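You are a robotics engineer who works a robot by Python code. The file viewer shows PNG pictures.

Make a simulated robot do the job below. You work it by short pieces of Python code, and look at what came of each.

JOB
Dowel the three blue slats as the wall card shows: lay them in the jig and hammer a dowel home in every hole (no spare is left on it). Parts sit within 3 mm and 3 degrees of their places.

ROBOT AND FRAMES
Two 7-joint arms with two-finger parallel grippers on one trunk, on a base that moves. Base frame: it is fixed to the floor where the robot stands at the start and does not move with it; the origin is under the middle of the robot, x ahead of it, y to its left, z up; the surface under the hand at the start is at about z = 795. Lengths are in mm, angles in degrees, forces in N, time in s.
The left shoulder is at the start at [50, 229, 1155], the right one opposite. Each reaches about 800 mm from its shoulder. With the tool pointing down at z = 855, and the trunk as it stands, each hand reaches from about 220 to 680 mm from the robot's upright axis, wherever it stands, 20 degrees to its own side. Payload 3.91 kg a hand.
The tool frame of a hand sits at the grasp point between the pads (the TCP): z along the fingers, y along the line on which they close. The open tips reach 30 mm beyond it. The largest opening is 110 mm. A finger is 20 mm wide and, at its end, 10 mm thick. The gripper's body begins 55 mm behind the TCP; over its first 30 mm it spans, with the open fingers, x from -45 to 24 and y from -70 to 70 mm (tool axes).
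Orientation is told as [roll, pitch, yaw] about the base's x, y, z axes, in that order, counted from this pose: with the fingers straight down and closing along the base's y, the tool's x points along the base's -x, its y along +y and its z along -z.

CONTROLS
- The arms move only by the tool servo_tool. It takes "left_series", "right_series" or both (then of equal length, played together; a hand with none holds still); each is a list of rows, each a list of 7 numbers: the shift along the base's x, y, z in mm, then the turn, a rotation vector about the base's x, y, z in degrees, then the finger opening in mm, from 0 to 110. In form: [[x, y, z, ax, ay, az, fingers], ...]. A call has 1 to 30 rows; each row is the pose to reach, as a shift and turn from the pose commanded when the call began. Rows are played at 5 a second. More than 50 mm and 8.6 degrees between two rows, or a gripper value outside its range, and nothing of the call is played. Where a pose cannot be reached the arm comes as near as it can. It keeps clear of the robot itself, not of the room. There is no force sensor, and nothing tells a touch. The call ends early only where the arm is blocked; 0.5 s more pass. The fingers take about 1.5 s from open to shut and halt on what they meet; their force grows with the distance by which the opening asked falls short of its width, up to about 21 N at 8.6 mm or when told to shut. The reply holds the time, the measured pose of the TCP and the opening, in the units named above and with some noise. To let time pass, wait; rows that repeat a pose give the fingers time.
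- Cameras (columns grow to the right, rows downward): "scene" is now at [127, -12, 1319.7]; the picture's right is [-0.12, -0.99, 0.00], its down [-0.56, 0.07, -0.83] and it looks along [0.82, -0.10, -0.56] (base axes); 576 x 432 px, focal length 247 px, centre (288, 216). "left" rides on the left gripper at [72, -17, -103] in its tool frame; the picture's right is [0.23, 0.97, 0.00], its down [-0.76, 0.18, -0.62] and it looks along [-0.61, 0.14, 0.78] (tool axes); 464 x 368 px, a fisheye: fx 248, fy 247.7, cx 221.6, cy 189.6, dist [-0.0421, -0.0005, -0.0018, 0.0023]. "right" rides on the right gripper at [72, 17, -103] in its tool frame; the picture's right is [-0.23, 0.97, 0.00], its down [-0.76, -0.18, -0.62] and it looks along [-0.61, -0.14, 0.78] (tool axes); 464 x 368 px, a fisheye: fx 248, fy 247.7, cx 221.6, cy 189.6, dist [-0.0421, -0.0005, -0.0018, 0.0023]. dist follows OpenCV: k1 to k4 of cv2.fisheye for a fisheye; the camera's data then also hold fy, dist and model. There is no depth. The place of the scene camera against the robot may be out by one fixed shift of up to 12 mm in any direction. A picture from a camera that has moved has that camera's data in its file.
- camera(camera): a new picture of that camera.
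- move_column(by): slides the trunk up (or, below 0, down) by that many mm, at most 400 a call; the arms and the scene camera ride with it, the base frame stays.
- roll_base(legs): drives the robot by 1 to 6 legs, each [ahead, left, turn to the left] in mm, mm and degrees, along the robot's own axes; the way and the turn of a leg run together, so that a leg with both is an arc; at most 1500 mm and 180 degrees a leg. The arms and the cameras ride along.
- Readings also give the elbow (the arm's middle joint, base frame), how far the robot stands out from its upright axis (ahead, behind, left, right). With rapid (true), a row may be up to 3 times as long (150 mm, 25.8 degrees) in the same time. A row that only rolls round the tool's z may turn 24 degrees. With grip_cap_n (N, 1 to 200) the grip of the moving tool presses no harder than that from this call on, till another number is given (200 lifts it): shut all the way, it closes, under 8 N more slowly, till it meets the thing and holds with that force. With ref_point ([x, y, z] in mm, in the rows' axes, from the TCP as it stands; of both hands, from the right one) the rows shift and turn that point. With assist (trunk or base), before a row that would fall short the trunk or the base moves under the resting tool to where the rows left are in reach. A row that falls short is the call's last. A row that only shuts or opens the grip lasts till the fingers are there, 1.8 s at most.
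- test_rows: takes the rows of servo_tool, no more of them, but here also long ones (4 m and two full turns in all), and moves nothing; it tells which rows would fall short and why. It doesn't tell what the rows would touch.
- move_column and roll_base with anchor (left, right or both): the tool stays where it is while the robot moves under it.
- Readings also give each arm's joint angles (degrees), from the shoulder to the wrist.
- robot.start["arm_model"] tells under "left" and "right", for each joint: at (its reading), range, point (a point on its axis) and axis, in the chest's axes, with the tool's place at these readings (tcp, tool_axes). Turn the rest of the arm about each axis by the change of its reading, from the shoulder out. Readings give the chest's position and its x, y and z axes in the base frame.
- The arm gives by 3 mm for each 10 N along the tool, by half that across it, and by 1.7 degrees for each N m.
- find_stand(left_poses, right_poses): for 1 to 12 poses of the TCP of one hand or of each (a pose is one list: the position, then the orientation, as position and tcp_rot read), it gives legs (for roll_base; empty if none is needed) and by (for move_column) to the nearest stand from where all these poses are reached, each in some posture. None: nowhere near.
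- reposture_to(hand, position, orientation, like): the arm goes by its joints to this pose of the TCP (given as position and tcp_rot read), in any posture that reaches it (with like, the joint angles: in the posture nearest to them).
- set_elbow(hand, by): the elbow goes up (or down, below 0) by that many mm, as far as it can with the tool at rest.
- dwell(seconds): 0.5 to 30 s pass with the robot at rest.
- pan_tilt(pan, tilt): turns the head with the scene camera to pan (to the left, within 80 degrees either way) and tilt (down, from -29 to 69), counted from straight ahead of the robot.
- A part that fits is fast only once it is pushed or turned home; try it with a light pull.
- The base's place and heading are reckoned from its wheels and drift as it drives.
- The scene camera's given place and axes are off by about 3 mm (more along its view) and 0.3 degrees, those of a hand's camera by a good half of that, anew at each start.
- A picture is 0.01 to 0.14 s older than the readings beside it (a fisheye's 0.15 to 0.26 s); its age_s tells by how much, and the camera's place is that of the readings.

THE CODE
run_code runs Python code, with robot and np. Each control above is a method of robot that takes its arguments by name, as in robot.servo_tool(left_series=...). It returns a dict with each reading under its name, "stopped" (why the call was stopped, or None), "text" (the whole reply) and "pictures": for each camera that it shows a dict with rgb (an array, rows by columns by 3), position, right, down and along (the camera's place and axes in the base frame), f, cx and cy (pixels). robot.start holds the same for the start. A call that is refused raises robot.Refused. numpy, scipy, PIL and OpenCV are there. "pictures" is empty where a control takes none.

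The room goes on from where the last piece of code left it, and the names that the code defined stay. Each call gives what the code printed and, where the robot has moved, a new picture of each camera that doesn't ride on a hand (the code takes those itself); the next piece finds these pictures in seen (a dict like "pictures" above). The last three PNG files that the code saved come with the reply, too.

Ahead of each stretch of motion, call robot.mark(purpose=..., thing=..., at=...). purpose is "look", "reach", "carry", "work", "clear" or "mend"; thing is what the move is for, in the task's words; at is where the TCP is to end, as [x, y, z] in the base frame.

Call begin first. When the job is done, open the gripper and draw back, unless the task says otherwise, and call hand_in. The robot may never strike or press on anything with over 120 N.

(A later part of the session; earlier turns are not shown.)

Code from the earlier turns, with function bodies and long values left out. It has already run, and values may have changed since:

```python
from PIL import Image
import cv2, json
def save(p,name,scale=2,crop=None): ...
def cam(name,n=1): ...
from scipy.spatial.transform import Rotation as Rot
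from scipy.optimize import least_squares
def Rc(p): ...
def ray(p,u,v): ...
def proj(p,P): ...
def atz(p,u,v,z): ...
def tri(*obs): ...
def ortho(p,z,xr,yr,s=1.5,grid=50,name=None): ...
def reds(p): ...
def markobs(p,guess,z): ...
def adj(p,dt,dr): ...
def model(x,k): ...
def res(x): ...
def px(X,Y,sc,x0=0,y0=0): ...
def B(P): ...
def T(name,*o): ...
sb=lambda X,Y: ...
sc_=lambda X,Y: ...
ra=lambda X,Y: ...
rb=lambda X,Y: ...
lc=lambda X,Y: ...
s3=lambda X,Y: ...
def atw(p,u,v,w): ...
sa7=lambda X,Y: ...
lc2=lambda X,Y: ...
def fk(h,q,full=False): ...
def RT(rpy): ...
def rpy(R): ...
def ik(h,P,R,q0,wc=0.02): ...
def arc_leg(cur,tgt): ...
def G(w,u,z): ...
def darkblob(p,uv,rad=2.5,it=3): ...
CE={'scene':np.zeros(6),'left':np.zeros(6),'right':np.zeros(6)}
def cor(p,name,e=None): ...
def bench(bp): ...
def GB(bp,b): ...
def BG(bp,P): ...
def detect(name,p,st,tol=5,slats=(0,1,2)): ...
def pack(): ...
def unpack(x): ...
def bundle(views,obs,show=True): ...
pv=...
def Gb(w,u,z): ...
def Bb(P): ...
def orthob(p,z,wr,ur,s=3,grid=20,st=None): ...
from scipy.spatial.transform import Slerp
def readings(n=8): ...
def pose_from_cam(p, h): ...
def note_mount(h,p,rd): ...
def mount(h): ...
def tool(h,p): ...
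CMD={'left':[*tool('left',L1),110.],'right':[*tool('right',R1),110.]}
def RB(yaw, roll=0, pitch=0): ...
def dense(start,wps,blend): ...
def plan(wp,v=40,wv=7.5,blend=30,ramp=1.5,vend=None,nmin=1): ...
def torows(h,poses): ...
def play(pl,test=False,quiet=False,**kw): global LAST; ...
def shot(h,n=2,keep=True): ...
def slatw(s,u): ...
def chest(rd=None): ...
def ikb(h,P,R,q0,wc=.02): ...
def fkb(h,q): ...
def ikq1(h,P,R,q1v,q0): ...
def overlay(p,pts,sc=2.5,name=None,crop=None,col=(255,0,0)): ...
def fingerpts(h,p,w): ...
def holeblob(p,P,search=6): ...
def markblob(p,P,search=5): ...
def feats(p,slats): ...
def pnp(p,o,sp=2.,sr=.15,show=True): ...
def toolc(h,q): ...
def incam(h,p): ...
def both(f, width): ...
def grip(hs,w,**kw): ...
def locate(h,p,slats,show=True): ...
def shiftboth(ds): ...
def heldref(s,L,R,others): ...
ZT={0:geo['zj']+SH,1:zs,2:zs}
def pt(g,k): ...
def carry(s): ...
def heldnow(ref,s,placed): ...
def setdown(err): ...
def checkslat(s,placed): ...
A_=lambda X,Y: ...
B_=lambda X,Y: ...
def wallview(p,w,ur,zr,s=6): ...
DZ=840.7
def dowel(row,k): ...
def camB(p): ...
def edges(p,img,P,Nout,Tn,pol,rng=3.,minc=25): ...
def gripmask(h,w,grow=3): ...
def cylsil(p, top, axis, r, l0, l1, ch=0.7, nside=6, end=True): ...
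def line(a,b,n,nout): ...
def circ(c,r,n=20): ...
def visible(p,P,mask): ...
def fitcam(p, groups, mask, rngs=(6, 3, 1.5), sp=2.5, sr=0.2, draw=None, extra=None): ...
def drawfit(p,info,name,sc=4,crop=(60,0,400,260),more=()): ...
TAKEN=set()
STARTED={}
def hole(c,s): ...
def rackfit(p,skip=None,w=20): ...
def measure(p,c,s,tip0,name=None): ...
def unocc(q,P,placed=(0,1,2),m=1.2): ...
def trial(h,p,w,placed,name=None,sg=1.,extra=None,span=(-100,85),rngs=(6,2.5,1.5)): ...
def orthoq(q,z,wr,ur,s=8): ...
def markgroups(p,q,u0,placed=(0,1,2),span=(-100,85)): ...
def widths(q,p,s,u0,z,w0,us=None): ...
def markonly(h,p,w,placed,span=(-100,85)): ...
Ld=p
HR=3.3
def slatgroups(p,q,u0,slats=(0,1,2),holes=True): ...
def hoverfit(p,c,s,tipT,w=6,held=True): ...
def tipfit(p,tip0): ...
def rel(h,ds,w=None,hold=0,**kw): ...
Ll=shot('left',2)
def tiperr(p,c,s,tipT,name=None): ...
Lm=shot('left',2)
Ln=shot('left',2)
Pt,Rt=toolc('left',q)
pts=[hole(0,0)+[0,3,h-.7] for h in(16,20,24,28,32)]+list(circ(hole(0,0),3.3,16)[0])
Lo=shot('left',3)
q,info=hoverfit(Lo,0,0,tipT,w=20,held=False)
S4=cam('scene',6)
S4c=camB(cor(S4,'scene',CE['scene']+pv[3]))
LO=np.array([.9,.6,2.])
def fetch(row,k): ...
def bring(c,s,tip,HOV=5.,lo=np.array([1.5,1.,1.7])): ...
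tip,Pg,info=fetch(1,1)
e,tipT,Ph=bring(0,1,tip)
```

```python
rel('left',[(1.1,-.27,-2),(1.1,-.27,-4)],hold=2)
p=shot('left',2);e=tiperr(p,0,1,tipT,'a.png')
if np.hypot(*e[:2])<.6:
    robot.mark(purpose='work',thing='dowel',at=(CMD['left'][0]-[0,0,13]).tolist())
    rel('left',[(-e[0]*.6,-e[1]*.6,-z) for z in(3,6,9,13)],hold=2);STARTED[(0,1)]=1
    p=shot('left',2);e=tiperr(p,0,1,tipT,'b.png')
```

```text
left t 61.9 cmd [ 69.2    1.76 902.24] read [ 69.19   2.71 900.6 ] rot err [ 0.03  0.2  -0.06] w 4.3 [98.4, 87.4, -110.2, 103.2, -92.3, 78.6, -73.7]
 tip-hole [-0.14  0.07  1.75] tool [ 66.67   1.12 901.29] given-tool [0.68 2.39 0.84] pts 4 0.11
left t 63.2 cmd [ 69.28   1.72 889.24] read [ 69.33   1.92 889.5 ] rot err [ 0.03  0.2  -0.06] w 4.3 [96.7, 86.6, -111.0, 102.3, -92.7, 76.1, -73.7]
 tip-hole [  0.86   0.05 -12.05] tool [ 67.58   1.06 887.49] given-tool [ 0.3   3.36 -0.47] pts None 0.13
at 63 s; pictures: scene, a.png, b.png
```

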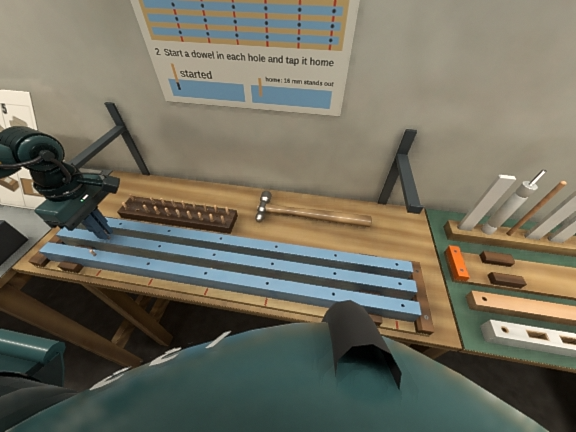

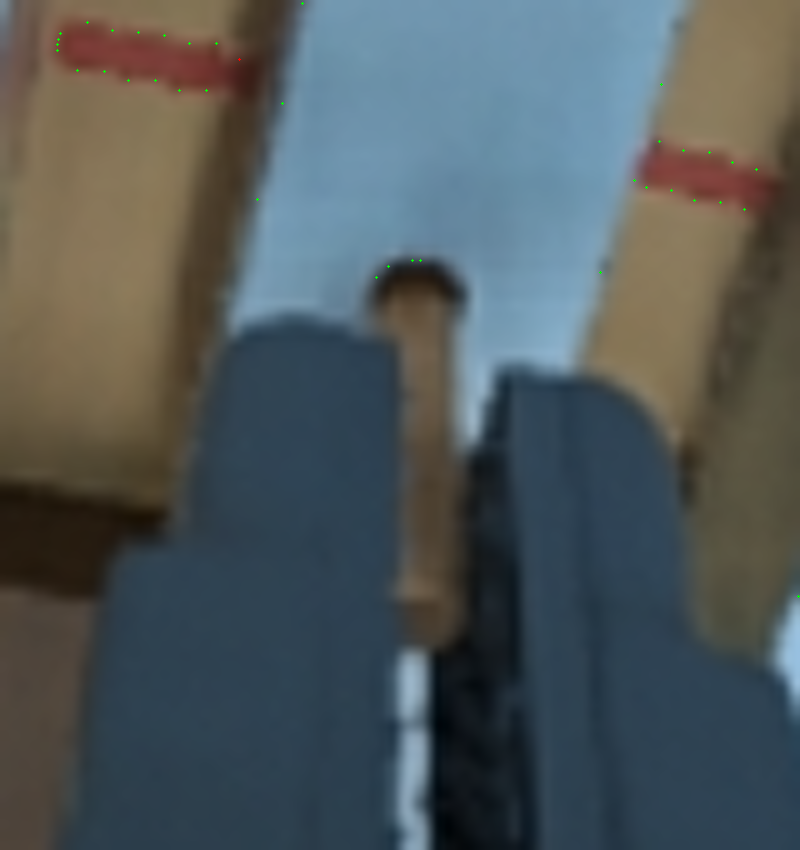

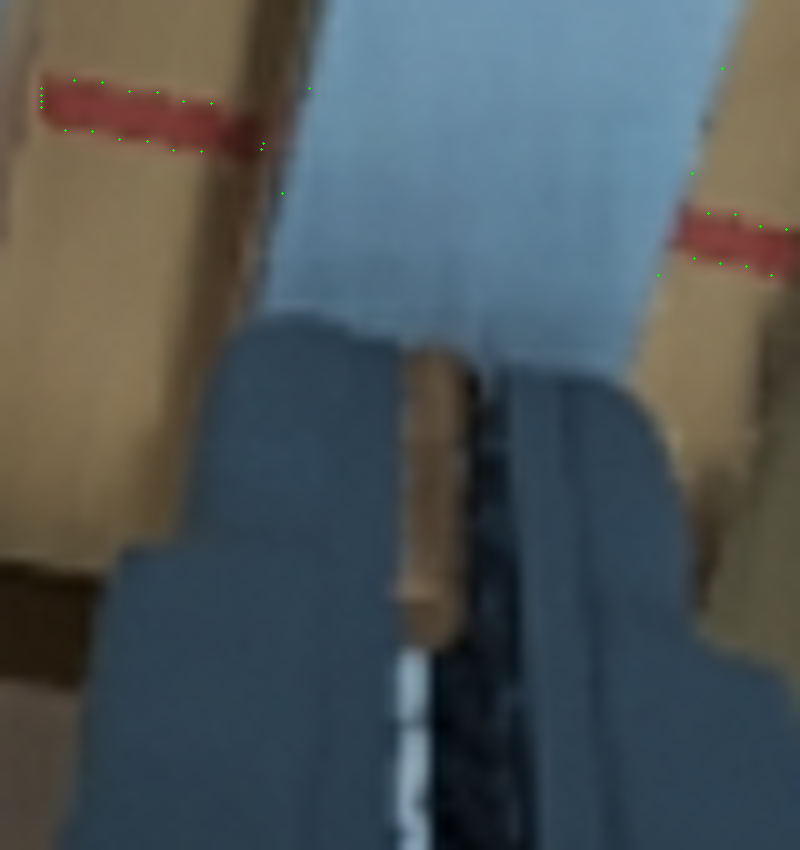

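```python
robot.mark(purpose='mend',thing='dowel',at=(CMD['left'][0]+[0,0,8]).tolist())
rel('left',[(-.4,0,6),(-.4,0,13),(-.4,0,16)],hold=2);del STARTED[(0,1)]
p=shot('left',2);e=tiperr(p,0,1,tipT,'a.png')
dz=-(e[2]+4.);dw=-e[0]*.7-.2;du=-e[1]*.8
rel('left',[(dw,du,-2),(dw,du,dz*.6),(dw,du,dz)],hold=2);STARTED[(0,1)]=1
p=shot('left',2);e=tiperr(p,0,1,tipT,'b.png')
```

```text
left t 64.4 cmd [ 68.88   1.72 905.24] read [ 68.56   1.68 903.5 ] rot err [ 0.08 -0.12 -0.06] w 4.3 [97.9, 87.6, -109.3, 103.4, -92.4, 78.7, -73.6]
 tip-hole [0.56 0.17 2.89] tool [ 66.97   1.   902.43] given-tool [ 0.28  2.84 -0.01] pts 11 0.11
left t 65.5 cmd [ 68.29   1.59 898.35] read [ 68.75   2.33 897.5 ] rot err [ 0.1  -0.02 -0.06] w 4.3 [97.1, 87.3, -109.7, 103.1, -92.7, 77.6, -73.6]
 tip-hole [ 0.6  -0.15 -3.17] tool [ 66.62   0.65 896.37] given-tool [1.11 2.32 0.24] pts None 0.16
at 66 s; pictures: scene, a.png, b.png
```

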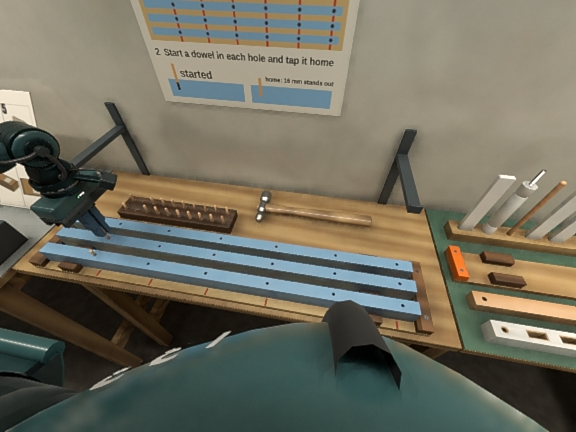

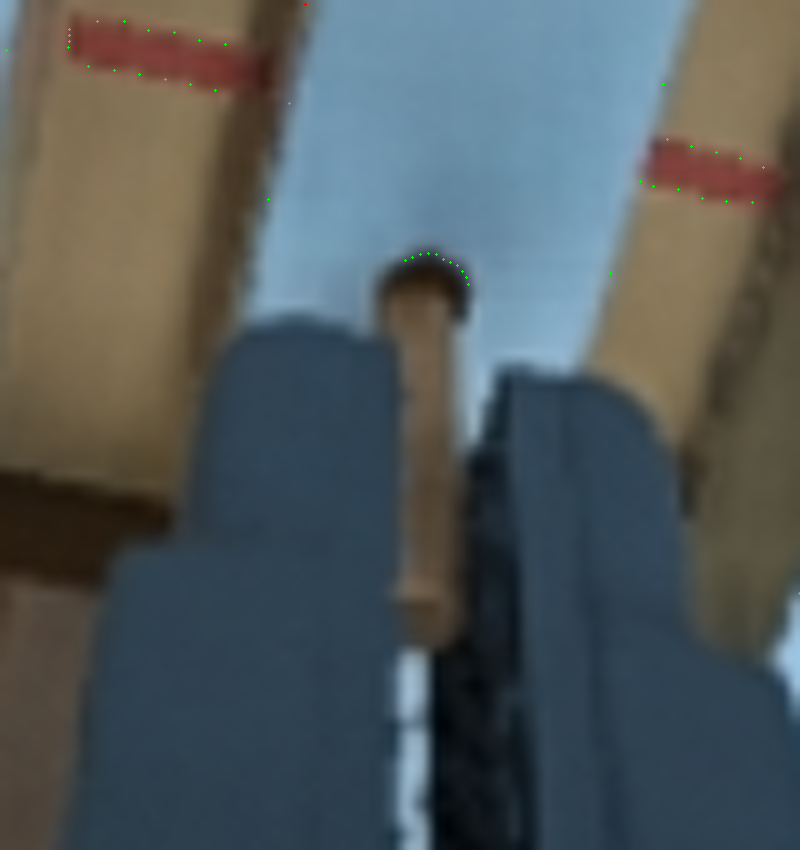

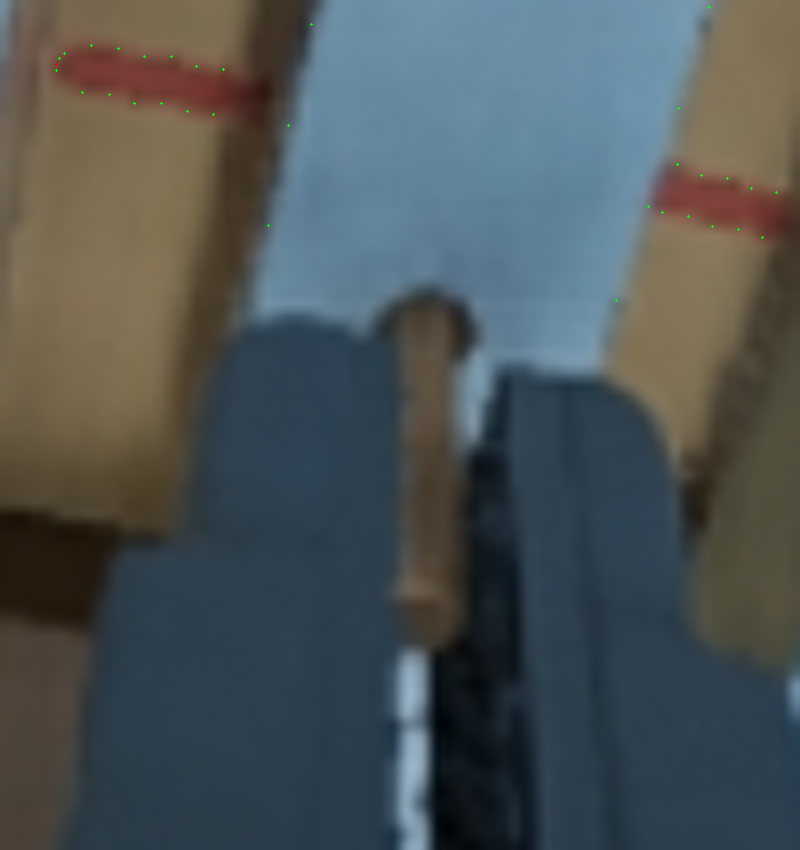

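```python
rel('left',[(-.3,0,-1.3)],quiet=True)
robot.mark(purpose='clear',thing='dowel',at=(CMD['left'][0]+[0,0,30]).tolist())
grip(('left',),18)
def look(c,s,w=18):
    p=shot('left',2);q,info=hoverfit(p,c,s,tipT,w=w,held=False)
    H=hole(c,s)+info['sh'].get(('s',s),0)
    print('tool',toolc('left',q)[0],{k:v[:2] for k,v in info['sh'].items() if k[0] in 'sh'})
    return drawfit(p,info,None,10,(190,110,255,185),more=[proj(q,P) for P in [H+[0,3,h-.7] for h in(16,20,24,28,32)]+list(circ(H,3.3,16)[0])])
i1=look(0,1);LAST=robot.dwell(seconds=.5);i2=look(0,1);Image.fromarray(np.hstack([i1,i2])).save('a.png')
```

```text
left t 66.5 cmd [ 67.99   1.59 897.05] read [ 68.79   1.52 896.3 ] rot err [ 0.1  -0.02 -0.06] w 17.6 [97.0, 87.3, -109.7, 103.2, -92.7, 77.4, -73.5]
tool [ 65.95   0.77 895.07] {('h', 0, 2): array([-0.03,  0.26]), ('s', 0): array([-0.22, -0.  ]), ('s', 1): array([ 0.03, -0.  ]), ('s', 2): array([-0.1,  0. ])}
tool [ 66.16   0.63 894.9 ] {('h', 0, 2): array([-0.05,  0.23]), ('s', 0): array([-0.16,  0.  ]), ('s', 1): array([ 0.02, -0.  ]), ('s', 2): array([-0.19, -0.  ])}
at 67 s; pictures: scene, a.png
```

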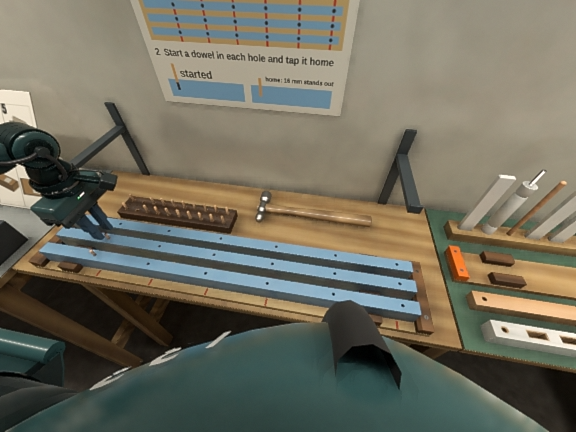

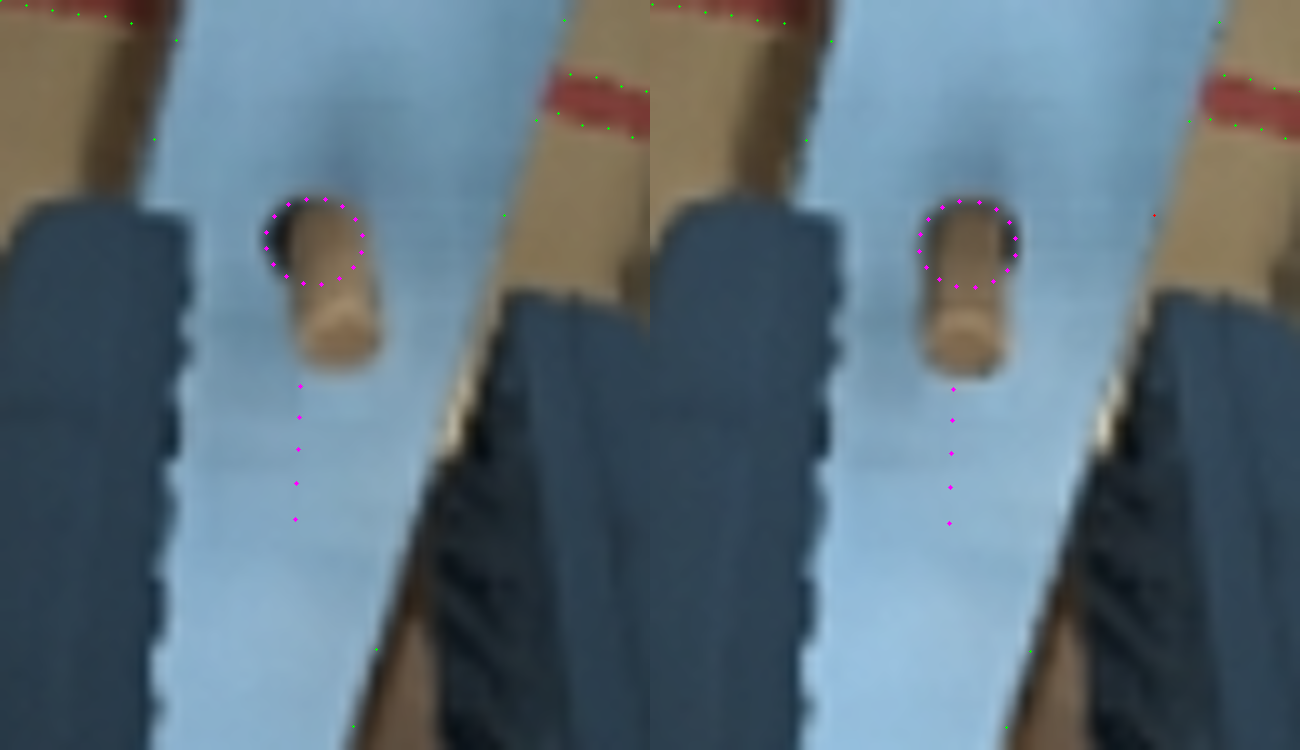

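```python
tip,Pg,info=fetch(0,2)
e,tipT,Ph=bring(0,2,tip,lo=np.array([2.3,.9,1.7]))
```

```text
grip (0, 2) w 4.6 cmd-tool [ 0.09 -0.23  2.46] tip [ 0.84  0.46 55.04] med 0.08 n 215 x [-0.53 -1.39 -0.85]
 tip by picture [ 0.99 -0.5  55.04] 7
 tip-hole [0.28 1.08 1.56] tool [110.93   2.23 901.74] given-tool [1.39 1.76 2.31] pts 15 0.09
 cmd-tool [ 2.05 -0.26  5.14]
at 72 s; pictures: scene, a.png
```

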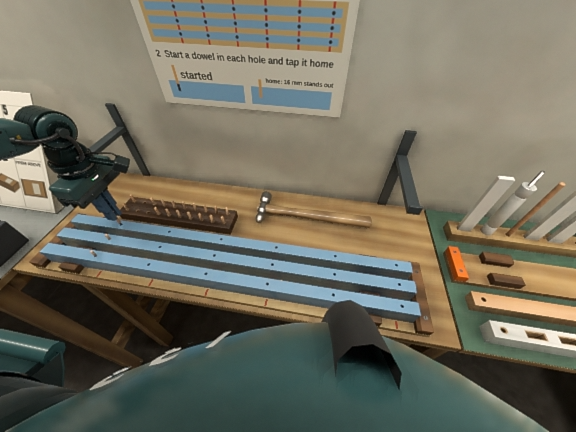

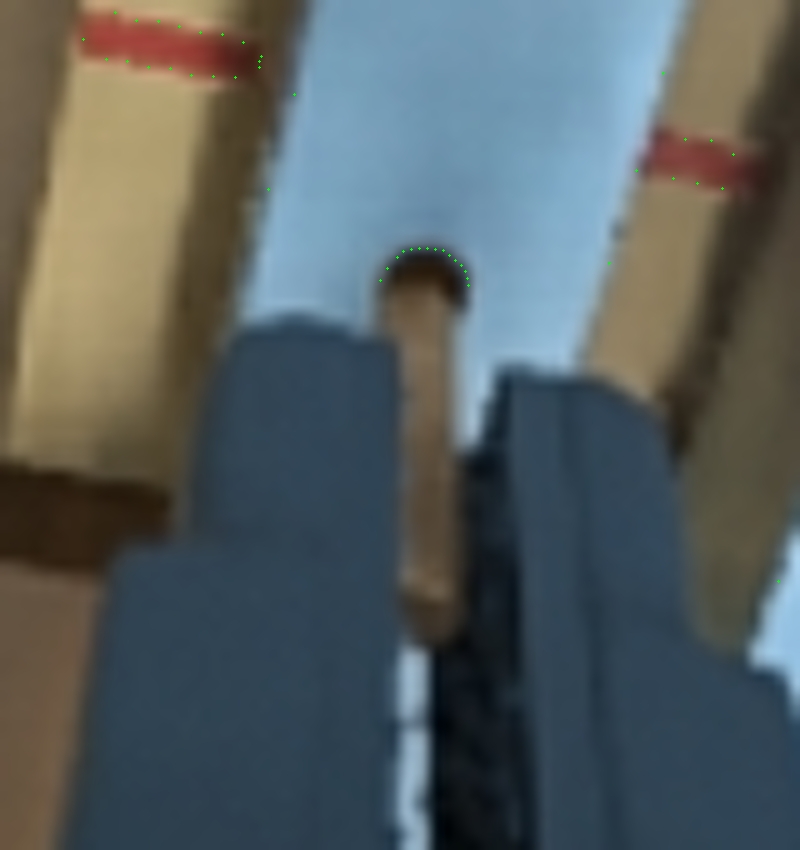

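```python
q,info=hoverfit(Ph,0,2,tipT);print(info['x'],info['bias'],{k:v[:2] for k,v in info['sh'].items() if k[0] in 'sh'},info['cnt']);drawfit(Ph,info,'a.png',4,(120,0,464,260))
print(Bb(LAST['left_position']),Bb(CMD['left'][0]))
```

```text
[-1.78  0.7  -1.2  -0.02 -0.27  0.07] {'h': np.float64(-0.15), 'm': np.float64(-0.01), 's': np.float64(-0.15)} {('h', 0, 2): array([ 0.01, -0.2 ]), ('s', 0): array([1.72, 0.  ]), ('s', 1): array([ 0.8, -0. ]), ('s', 2): array([0.19, 0.  ])} {('h', 0, 2): 15, ('m', 0, 1): 4, ('m', 0, 2): 6, ('m', 0, 3): 18, ('s', 0): 44, ('s', 1): 35, ('s', 2): 25}
[112.95   0.93 905.1 ] [113.2    2.14 906.88]
at 72 s; pictures: a.png
```

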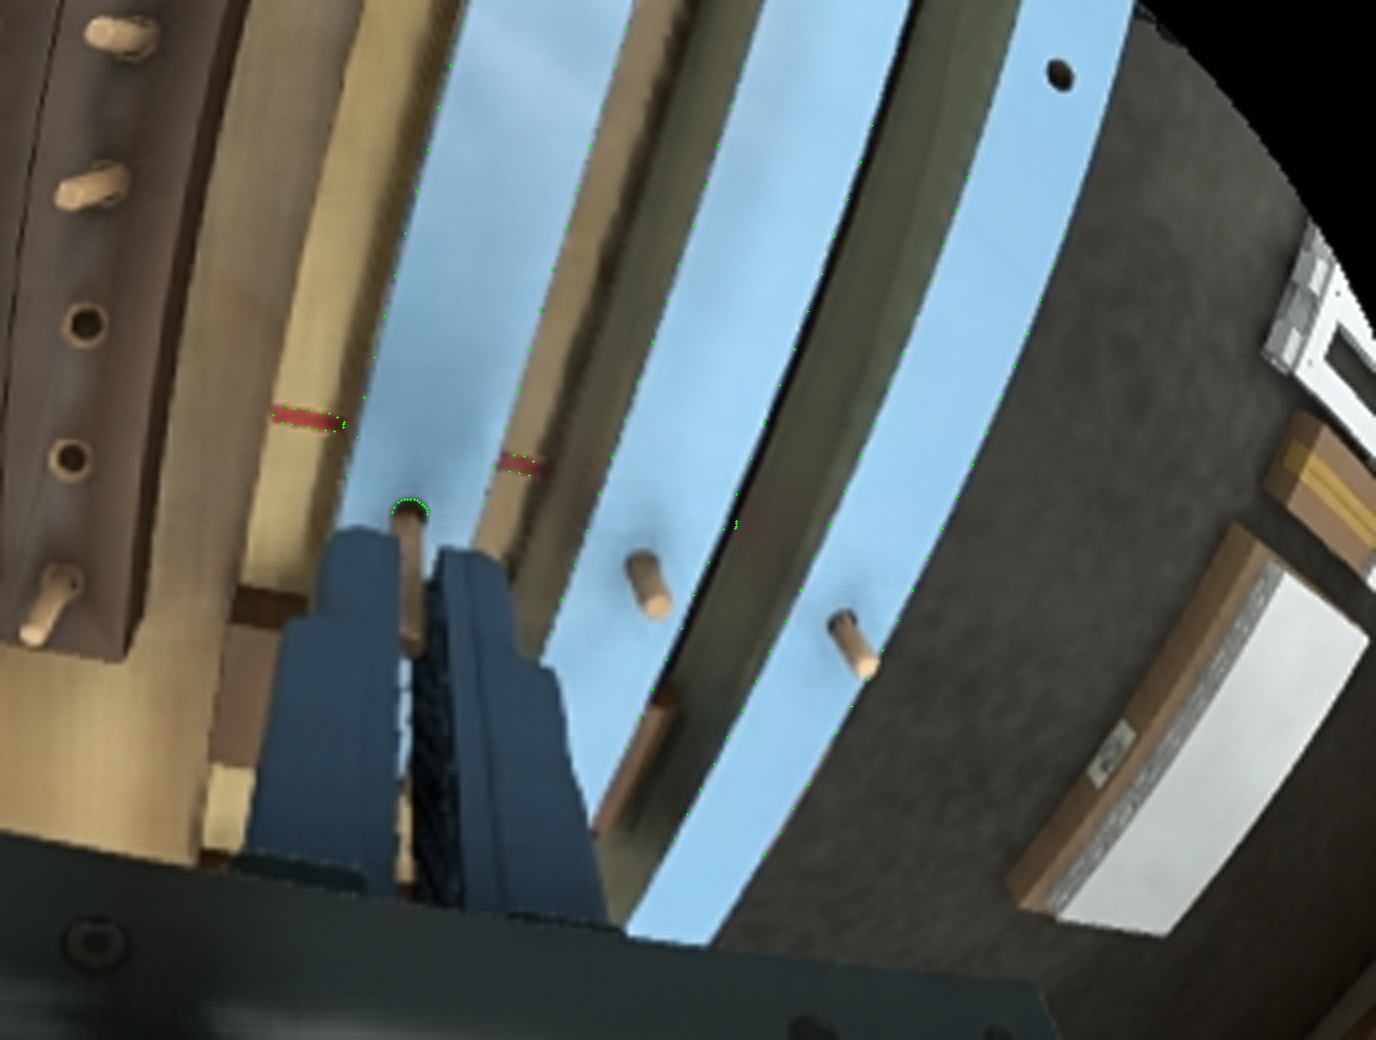

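```python
def fitcam(p,groups,mask,rngs=(6,3,1.5),sp=2.5,sr=.15,se=.55):
    q=p;x=np.zeros(6);sh={}
    for rng in rngs:
        G_=groups(q);O=[]
        for name,img,pol,P,N,T,sg in G_:
            Ps=P+sh.get(name,0);tg,n,ok=edges(q,img,Ps,N,T,pol,rng);ok&=visible(q,Ps,mask)
            if ok.sum()>=4:O.append((name,P[ok],tg[ok],n[ok],np.array(sg,float)))
        names=sorted({o[0] for o in O});cls=sorted({o[0][0] for o in O});SG={o[0]:o[4] for o in O}
        Pall=np.concatenate([o[1] for o in O]);tg=np.concatenate([o[2] for o in O]);nn=np.concatenate([o[3] for o in O])
        gi=np.concatenate([[names.index(o[0])]*len(o[1]) for o in O]);ci=np.concatenate([[cls.index(o[0][0])]*len(o[1]) for o in O]);S_=np.array([SG[k] for k in names]);K=len(names)
        k_=.25*rng
        def raw(y):
            qq=adj(p,y[:3],y[3:6]);s_=y[6:6+3*K].reshape(-1,3)*S_
            return ((proj(qq,Pall+s_[gi])-tg)*nn).sum(1)+y[6+3*K:][ci]
        def res(y):
            r_=raw(y);r_=np.sign(r_)*k_*np.sqrt(np.log1p((r_/k_)**2))
            return np.r_[r_/se,y[:3]/sp,y[3:6]/sr,y[6:6+3*K],y[6+3*K:]/.3]
        f=least_squares(res,np.r_[x,np.zeros(3*K+len(cls))],max_nfev=25)
        x=f.x[:6];q=adj(p,x[:3],x[3:]);sh={k:f.x[6+3*i:9+3*i]*S_[i] for i,k in enumerate(names)} if rng<rngs[0] else {}
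    r_=raw(f.x);info=dict(x=x,sh=sh,bias=dict(zip(cls,f.x[6+3*K:].round(2))),med=float(np.median(np.abs(r_))),n=len(tg),tg=tg,r=r_,cnt={k:int((gi==i).sum()) for i,k in enumerate(names)})
    return q,info
def hoverfit(p,c,s,tipT,w=6,held=True):
    pb=adj(camB(cor(p,'left')),np.array([-.5,-2.4,-.2]),[0,.12,0]);u0=toolc('left',pb)[0][1];m=gripmask('left',w,2)
    if held:
        q=incam('left',p);P=np.concatenate([circ(np.array([tipT[0],tipT[1],z]),2.9,16)[0] for z in(tipT[2]-2,tipT[2]-40)])
        mm=np.zeros((368,464),np.uint8);cv2.fillConvexPoly(mm,cv2.convexHull(np.round(proj(q,P)).astype(np.int32)),1);m=m|(cv2.dilate(mm,np.ones((3,3)))>0)
    def groups(q):
        G_=slatgroups(p,q,u0)+markgroups(p,q,u0)
        return [g if g[0]!=('h',c,s) else (g[0],g[1],g[2],*circ(hole(c,s),HR,36),g[6]) for g in G_]
    return fitcam(pb,groups,m,rngs=(5,2.5,1.5),sp=np.array([1.2,1.2,.9]))
e=tiperr(Ph,0,2,tipT);q,info=hoverfit(Ph,0,2,tipT);print(info['x'],info['bias'],{k:v[:2] for k,v in info['sh'].items() if k[0] in 'sh'})
St=dict(STARTED);STARTED.clear()
for p in (Ld,Ll,Lm): tiperr(p,0,0,np.array([-.3,-.33,54.5]))
STARTED.update(St)
```

```text
tip-hole [0.5 0.1 3.8] tool [111.44   1.43 903.98] given-tool [0.87 2.57 0.06] pts 19 0.1
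[-0.12 -0.17  0.09  0.01 -0.02  0.06] {'h': np.float64(-0.09), 'm': np.float64(0.01), 's': np.float64(0.13)} {('h', 0, 2): array([-0.05,  0.  ]), ('s', 0): array([0.01, 0.  ]), ('s', 1): array([-0.,  0.]), ('s', 2): array([0.09, 0.  ])}
 tip-hole [-0.84 -1.88  6.42] tool [ 20.24  -2.07 906.06] given-tool [ 1.2   2.76 -0.18] pts 11 0.08
 tip-hole [-0.39  0.49  9.53] tool [ 20.69   0.29 909.16] given-tool [ 0.07  2.81 -0.15] pts 26 0.09
 tip-hole [-0.27  0.43  4.51] tool [ 20.87   0.43 904.14] given-tool [ 1.18  2.2  -0.17] pts 19 0.09
at 72 s; pictures: none, as the robot has not moved
```

```python
robot.mark(purpose='work',thing='dowel',at=(CMD['left'][0]-[0,0,14]).tolist())
ims=[];dz=[6,2,1.5,1.2,1.2,1.2,1.5]
for i,z in enumerate(dz):
    dw=-e[0]*.8-(.3 if i==0 else 0);du=-e[1]*.7
    rel('left',[(dw,du,-z*.5),(dw,du,-z)] if i==0 else [(dw,du,-z)],hold=2,quiet=True);STARTED[(0,2)]=1
    p=shot('left',1);e=tiperr(p,0,2,tipT);print('   cmd z',Bb(CMD['left'][0])[2].round(2),'lag',(ZT[0]+e[2]+tipT[2]-Bb(CMD['left'][0])[2]).round(2),'read',Bb(LAST['left_position']))
    ims.append(cv2.resize(p['rgb'][120:175,208:232],None,fx=9,fy=9,interpolation=cv2.INTER_CUBIC))
Image.fromarray(np.hstack(ims)).save('a.png')
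```

```text
tip-hole [ 0.17  0.13 -1.44] tool [111.31   1.41 898.73] given-tool [0.84 2.99 0.8 ] pts None 0.09
   cmd z 900.88 lag -2.14 read [111.72   1.63 900.2 ]
 tip-hole [-0.67 -0.85 -3.46] tool [110.17   0.41 896.72] given-tool [ 0.38  2.62 -0.14] pts None 0.09
   cmd z 898.88 lag -2.16 read [111.62   1.   897.9 ]
 tip-hole [ 0.12  0.14 -4.37] tool [111.12   1.46 895.81] given-tool [-0.47  2.62  0.22] pts None 0.1
   cmd z 897.38 lag -1.57 read [113.66   2.68 896.7 ]
 tip-hole [ 0.1   0.13 -5.4 ] tool [111.14   1.45 894.78] given-tool [ 1.37  2.71 -0.2 ] pts None 0.09
   cmd z 896.18 lag -1.4 read [112.66   2.61 895.9 ]
 tip-hole [ 0.17  0.   -6.37] tool [111.06   1.26 893.81] given-tool [-0.57  2.55 -0.05] pts None 0.09
   cmd z 894.98 lag -1.17 read [113.37   2.63 895.  ]
 tip-hole [ 0.19 -0.15 -7.08] tool [111.26   1.11 893.09] given-tool [-0.21  2.06  0.16] pts None 0.08
   cmd z 893.78 lag -0.68 read [113.4    2.43 893.1 ]
 tip-hole [ 0.26 -0.21 -8.95] tool [111.43   1.1  891.23] given-tool [-0.44  3.11  0.75] pts None 0.07
   cmd z 892.28 lag -1.05 read [112.45   2.06 892.6 ]
at 77 s; pictures: scene, a.png
```

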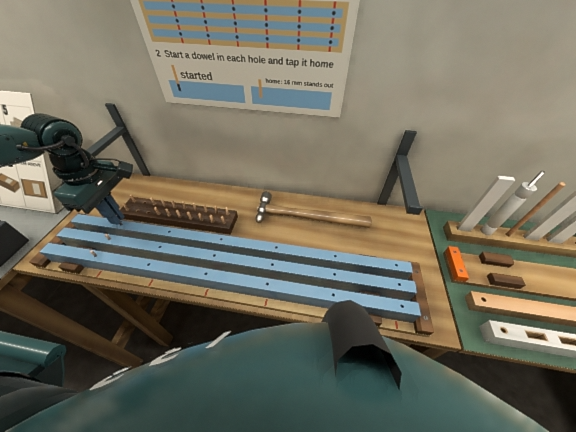

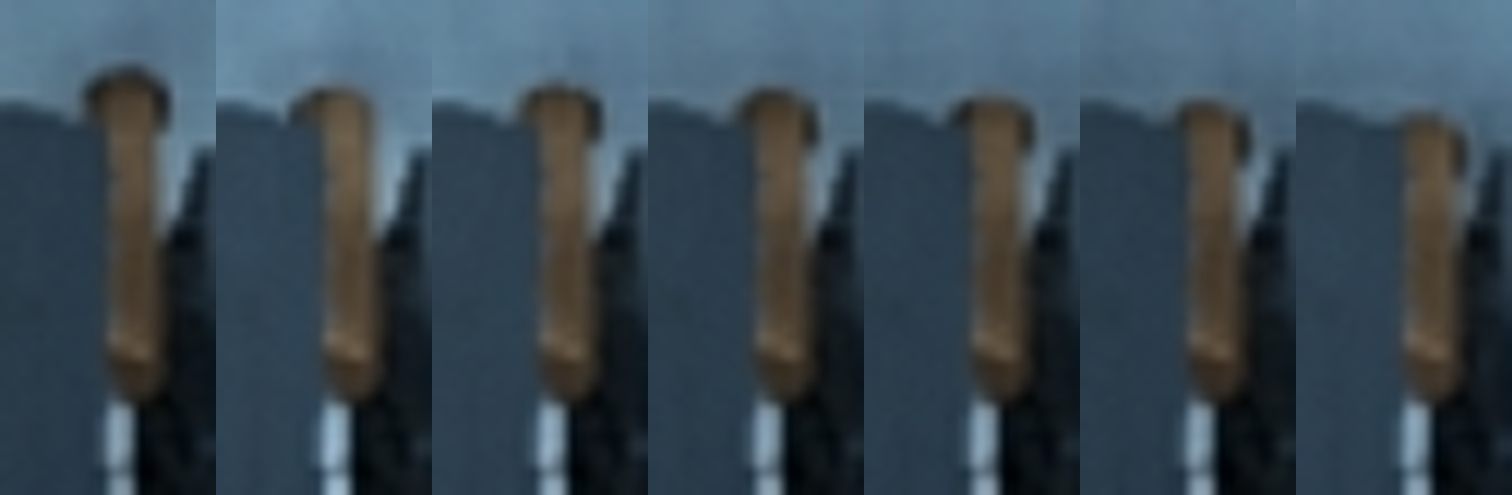

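```python
robot.mark(purpose='clear',thing='dowel',at=(CMD['left'][0]+[0,0,30]).tolist())
grip(('left',),18)
i1=look(0,2);LAST=robot.dwell(seconds=.5);i2=look(0,2);Image.fromarray(np.hstack([i1,i2])).save('a.png')
```

```text
left t 77.5 cmd [112.43   2.48 892.28] read [112.45   2.06 892.6 ] rot err [ 0.1  -0.02 -0.16] w 18.5 [95.0, 78.7, -109.6, 93.2, -89.8, 75.3, -75.4]
tool [111.32   1.16 891.04] {('s', 0): array([-0.11,  0.  ]), ('s', 1): array([-0.04, -0.  ]), ('s', 2): array([ 0.19, -0.  ])}
tool [111.41   1.11 891.2 ] {('s', 0): array([-0.11, -0.  ]), ('s', 1): array([-0.02, -0.  ]), ('s', 2): array([0.26, 0.  ])}
at 78 s; pictures: scene, a.png
```

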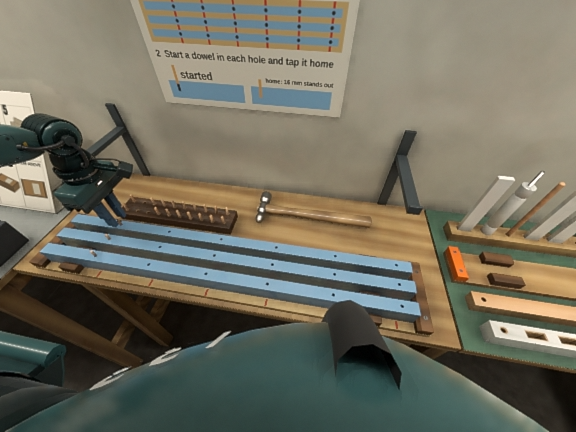

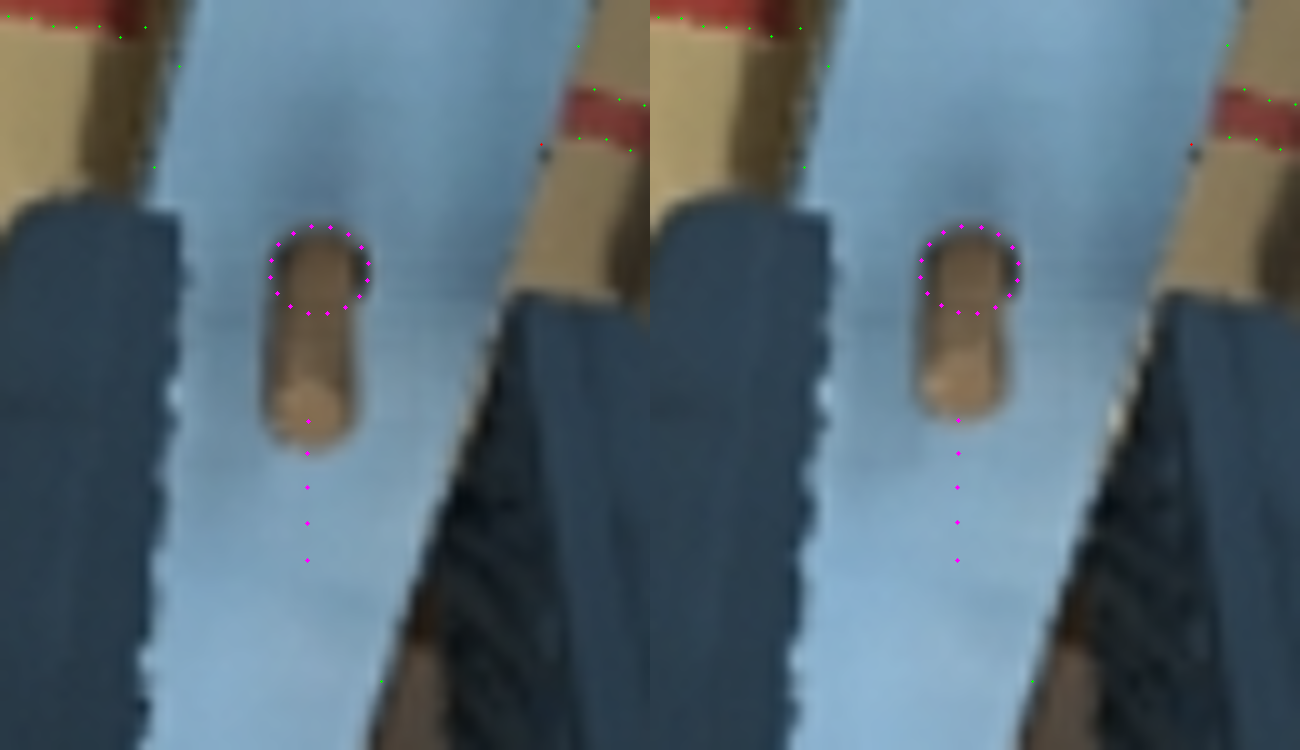

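```python
ALPHA=13.;LG=40.;DEP=19.;FL=55.
def tool_from_hammer(head,h,b,alpha=None):
    a=np.radians(ALPHA if alpha is None else alpha);h=np.array(h,float);b=np.array(b,float);n=np.cross(h,b)
    z=n*np.cos(a)+h*np.sin(a);x=-b;y=np.cross(z,x);return np.array(head)+LG*b-DEP*z,np.c_[x,y,z]
def strike_pose(face,psi):
    p=np.radians(psi);return tool_from_hammer(np.array(face)+[0,0,FL],[0,0,-1],[-np.sin(p),np.cos(p),0])
np.set_printoptions(precision=0)
def trystand(dist,u0,cz,psis):
    print('stand',dist,u0,cz);o=np.array([-dist,u0,cz])
    P,R=tool_from_hammer([260,-309,808],[1,0,0],[0,-1,0]);q,e=ik('right',P-o,R,np.array([80,10,-100,70,-100,70,-60.]));print(' pick',q,round(e,1));qp=q
    for c,psi in zip(range(5,-1,-1),psis):
        if c==5:
            P1,R1_=strike_pose(hole(c,0)+[0,0,90],psi);sl=Slerp([0,1],Rot.from_matrix([R,R1_]))
            for t in np.linspace(0,1,9): q,e=ik('right',P+(P1-P)*t+[0,0,80*np.sin(np.pi*t)]-o,sl([t])[0].as_matrix(),q,wc=.1)
            print(' turned',q,round(e,1),np.degrees(Rot.from_matrix(R1_@R.T).magnitude()).round())
        for s in(0,2):
            P1,R1_=strike_pose(hole(c,s)+[0,0,16],psi);q,e=ik('right',P1-o,R1_,q);pts=fk('right',q,True)[2]+[0,0,cz]
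            print(' ',c,s,psi,q,round(e,1),'elbow',pts[3],'wrist',pts[5],'butt',hole(c,s)[:2]-o[:2]+292*np.array([-np.sin(np.radians(psi)),np.cos(np.radians(psi))]))
    for n,p in(('rackR',[213,-227,855]),('h4',[111,-511,890]),('h4f',[22,-511,890]),('h3',[111,-380,890])):
        q,e=ik('left',np.array(p)-o,RT([0,0,90]),np.array([80,10,-95,80,-95,76,-10.]));print(' L',n,q,round(e,1))
trystand(340,-330,1155,[35,40,45,50,60,70])
trystand(370,-220,1155,[45,45,45,45,45,55])
np.set_printoptions(precision=2)
```

```text
stand 340 -330 1155
 pick [  77.    4.  -96.   53. -107.   69.  -36.] 0.0
 turned [  92.  120. -124.  142.    5.    9.  -34.] 0.1 155.0
  5 0 35 [  24.  101.  -82.  133.   77.   36. -109.] 0.0 elbow [  37. -537. 1191.] wrist [ 172. -394.  963.] butt [194. -71.]
  5 2 35 [  22.   90.  -64.  122.   79.   22. -103.] 0.0 elbow [  66. -539. 1139.] wrist [ 261. -394.  963.] butt [284. -71.]
  4 0 40 [  44.   81. -101.  142.  113.   34. -154.] 0.1 elbow [  94. -532. 1105.] wrist [ 180. -281.  963.] butt [174.  43.]
  4 2 40 [  69.   72. -112.  130.  123.   29. -148.] 0.1 elbow [ 153. -518. 1107.] wrist [ 270. -281.  963.] butt [264.  43.]
  3 0 45 [  76.   42. -132.  140.  136.   64. -163.] 0.1 elbow [ 281. -425. 1085.] wrist [ 189. -166.  963.] butt [155. 157.]
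  3 2 45 [  84.   42. -128.  128.  140.   50. -153.] 0.0 elbow [ 289. -423. 1117.] wrist [ 279. -165.  963.] butt [245. 157.]
  2 0 50 [  83.   10. -130.  128.  153.   75. -156.] 0.0 elbow [ 354. -267. 1104.] wrist [200. -51. 963.] butt [138. 267.]
  2 2 50 [  88.   15. -128.  116.  153.   57. -149.] 0.0 elbow [ 353. -291. 1132.] wrist [290. -51. 963.] butt [228. 267.]
  1 0 60 [  84.   -6. -124.  110.  160.   61. -155.] 0.1 elbow [ 353. -179. 1110.] wrist [225.  50. 963.] butt [108. 352.]
  1 2 60 [  88.   -3. -125.   98.  156.   45. -145.] 0.1 elbow [ 358. -195. 1131.] wrist [315.  50. 963.] butt [198. 353.]
  0 0 70 [  79.  -19. -118.   86.  161.   40. -157.] 0.1 elbow [ 329. -109. 1090.] wrist [254. 152. 963.] butt [ 87. 430.]
  0 2 70 [  80.  -18. -118.   71.  150.   24. -144.] 0.1 elbow [ 334. -117. 1095.] wrist [344. 153. 963.] butt [177. 430.]
 L rackR [ 82.  19. -97.  67. -93.  78. -41.] 0.0
 L h4 [ 81. -23. -92.  45. -97.  85. -21.] 0.1
 L h4f [ 81. -17. -95.  71. -98.  85.  -1.] 0.0
 L h3 [  87.    4. -100.   80.  -91.   79.  -14.] 0.0
stand 370 -220 1155
 pick [  77.   16.  -94.   54. -105.   67.  -48.] 0.0
 turned [ 60. 111. -93. 113.  14.  44. -34.] 0.0 149.0
  5 0 45 [ 24. 102. -76. 106.  35.  50. -60.] 0.0 elbow [  35. -536. 1201.] wrist [ 219. -536.  963.] butt [ 185. -214.]
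  5 2 45 [ 25.  90. -62.  94.  20.  42. -40.] 0.0 elbow [  67. -539. 1141.] wrist [ 309. -536.  963.] butt [ 275. -214.]
  4 0 45 [ 17.  97. -67. 126.  57.  30. -87.] 0.0 elbow [  52. -539. 1175.] wrist [ 219. -407.  963.] butt [185. -85.]
  4 2 45 [ 27.  84. -62. 114.  32.  19. -58.] 0.0 elbow [  82. -535. 1113.] wrist [ 309. -406.  963.] butt [275. -84.]
  3 0 45 [  58.   76. -108.  137.  116.   28. -152.] 0.1 elbow [ 125. -526. 1101.] wrist [ 219. -276.  963.] butt [185.  47.]
  3 2 45 [  72.   67. -111.  123.  119.   23. -141.] 0.0 elbow [ 179. -507. 1104.] wrist [ 309. -275.  963.] butt [275.  47.]
  2 0 45 [  81.   36. -131.  135.  141.   63. -159.] 0.1 elbow [ 303. -400. 1100.] wrist [ 219. -146.  963.] butt [185. 176.]
  2 2 45 [  86.   36. -127.  122.  143.   48. -150.] 0.0 elbow [ 308. -400. 1125.] wrist [ 309. -146.  963.] butt [275. 176.]
  1 0 45 [  82.    7. -125.  122.  159.   75. -157.] 0.1 elbow [ 355. -251. 1098.] wrist [219. -19. 963.] butt [185. 303.]
  1 2 45 [  87.   10. -125.  110.  159.   58. -150.] 0.1 elbow [ 357. -267. 1127.] wrist [309. -19. 963.] butt [275. 303.]
  0 0 55 [  81.   -8. -120.  104.  164.   60. -158.] 0.1 elbow [ 350. -170. 1098.] wrist [242.  76. 963.] butt [152. 388.]
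  0 2 55 [  86.   -6. -122.   91.  161.   45. -148.] 0.1 elbow [ 355. -178. 1121.] wrist [332.  76. 963.] butt [242. 388.]
 L rackR [ 80.  -6. -94.  36. -94.  80. -48.] 0.0
 L h4 [  78.  -23.  -90.   48. -102.   68.  -19.] 76.4
 L h4f [  76.  -23.  -90.   60. -104.   74.   -7.] 58.6
 L h3 [ 81. -21. -93.  41. -96.  84. -27.] 0.1
at 78 s; pictures: none, as the robot has not moved
```

```python
QUEUE=[(r_,k) for k in range(2,10) for r_ in(0,1) if (r_,k) not in TAKEN];print(QUEUE)
LOH=np.array([2.1,.7,2.3]);LOG=[]
def givenz(): 
    return toolc('left',camB(cor(cam('left',1),'left')))[0]
def start(c,s,depth=12.,step=5.,wait=0,show=True):
    global LOH,LAST
    row,k=QUEUE.pop(0);tip,Pg,info=fetch(row,k)
    assert 3.4<LAST['left_width']<6 and abs(tip[0])<4 and 50<tip[2]<59,'grip'
    e,tipT,Ph=bring(c,s,tip,lo=LOH)
    assert np.hypot(*e[:2])<3.5 and 1<e[2]<10,'hover'
    LOH=LOH+.4*np.array([-e[0],-e[1],5-e[2]])
    g0=toolc('left',camB(cor(Ph,'left')))[0]
    dw,du=-e[0]*.85-.2,-e[1]*.85;tot=e[2]+depth
    robot.mark(purpose='work',thing='dowel',at=(CMD['left'][0]-[0,0,tot]).tolist())
    z1=max(e[2]-2,.5);zs_=np.linspace(z1,tot,int(np.ceil((tot-z1)/step))+1)
    rel('left',[(dw,du,-z) for z in zs_],hold=wait,quiet=True)
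    g1=givenz();lag=tot-(g0[2]-g1[2]);print(' entered: lag',round(lag,1),'side',(g1-g0)[:2]-[dw,du]);LOG.append((c,s,e,lag))
    assert lag<3,'blocked'
    STARTED[(c,s)]=1
    robot.mark(purpose='clear',thing='dowel',at=(CMD['left'][0]+[0,0,30]).tolist())
    grip(('left',),20,quiet=True)
    return look(c,s,20)
ims=[start(1,0,depth=18,step=12)]
ims.append(start(1,1,depth=8,step=4,wait=5))
Image.fromarray(np.hstack(ims)).save('b.png')
```

```text
[(1, 2), (0, 3), (1, 3), (0, 4), (1, 4), (0, 5), (1, 5), (0, 6), (1, 6), (0, 7), (1, 7), (0, 8), (1, 8), (0, 9), (1, 9)]
grip (1, 2) w 4.7 cmd-tool [1.62 0.44 1.64] tip [ 0.12 -0.93 55.85] med 0.1 n 168 x [-0.44 -1.95 -0.1 ]
 tip by picture [-0.13 -0.35 55.85] 7
 tip-hole [0.3  0.02 5.94] tool [  21.25 -123.18  906.93] given-tool [0.68 3.28 1.  ] pts 22 0.11
 cmd-tool [1.83 0.8  1.36]
 entered: lag -0.0 side [-0.25 -0.33]
tool [  20.38 -123.15  883.42] {('h', 1, 1): array([0.06, 0.01]), ('h', 1, 2): array([0.2 , 0.16]), ('s', 0): array([ 0.01, -0.  ]), ('s', 1): array([-0.03,  0.  ]), ('s', 2): array([ 0.1, -0. ])}
grip (0, 3) w 4.5 cmd-tool [-0.3   0.54  2.56] tip [ 0.03  1.11 54.94] med 0.1 n 234 x [ 1.33 -2.18 -0.59]
 tip by picture [-0.03 -0.33 54.94] 6
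 tip-hole [-0.35  0.72  4.29] tool [  66.29 -123.25  904.36] given-tool [ 0.12  0.8  -0.92] pts 20 0.1
 cmd-tool [ 2.36 -0.    2.64]
 entered: lag 2.4 side [-0.02 -0.1 ]
tool [  67.01 -124.71  892.66] {('h', 1, 2): array([0.22, 0.07]), ('s', 0): array([-0.29,  0.  ]), ('s', 1): array([0.02, 0.  ]), ('s', 2): array([0.04, 0.  ])}
at 93 s; pictures: scene, a.png, b.png
```

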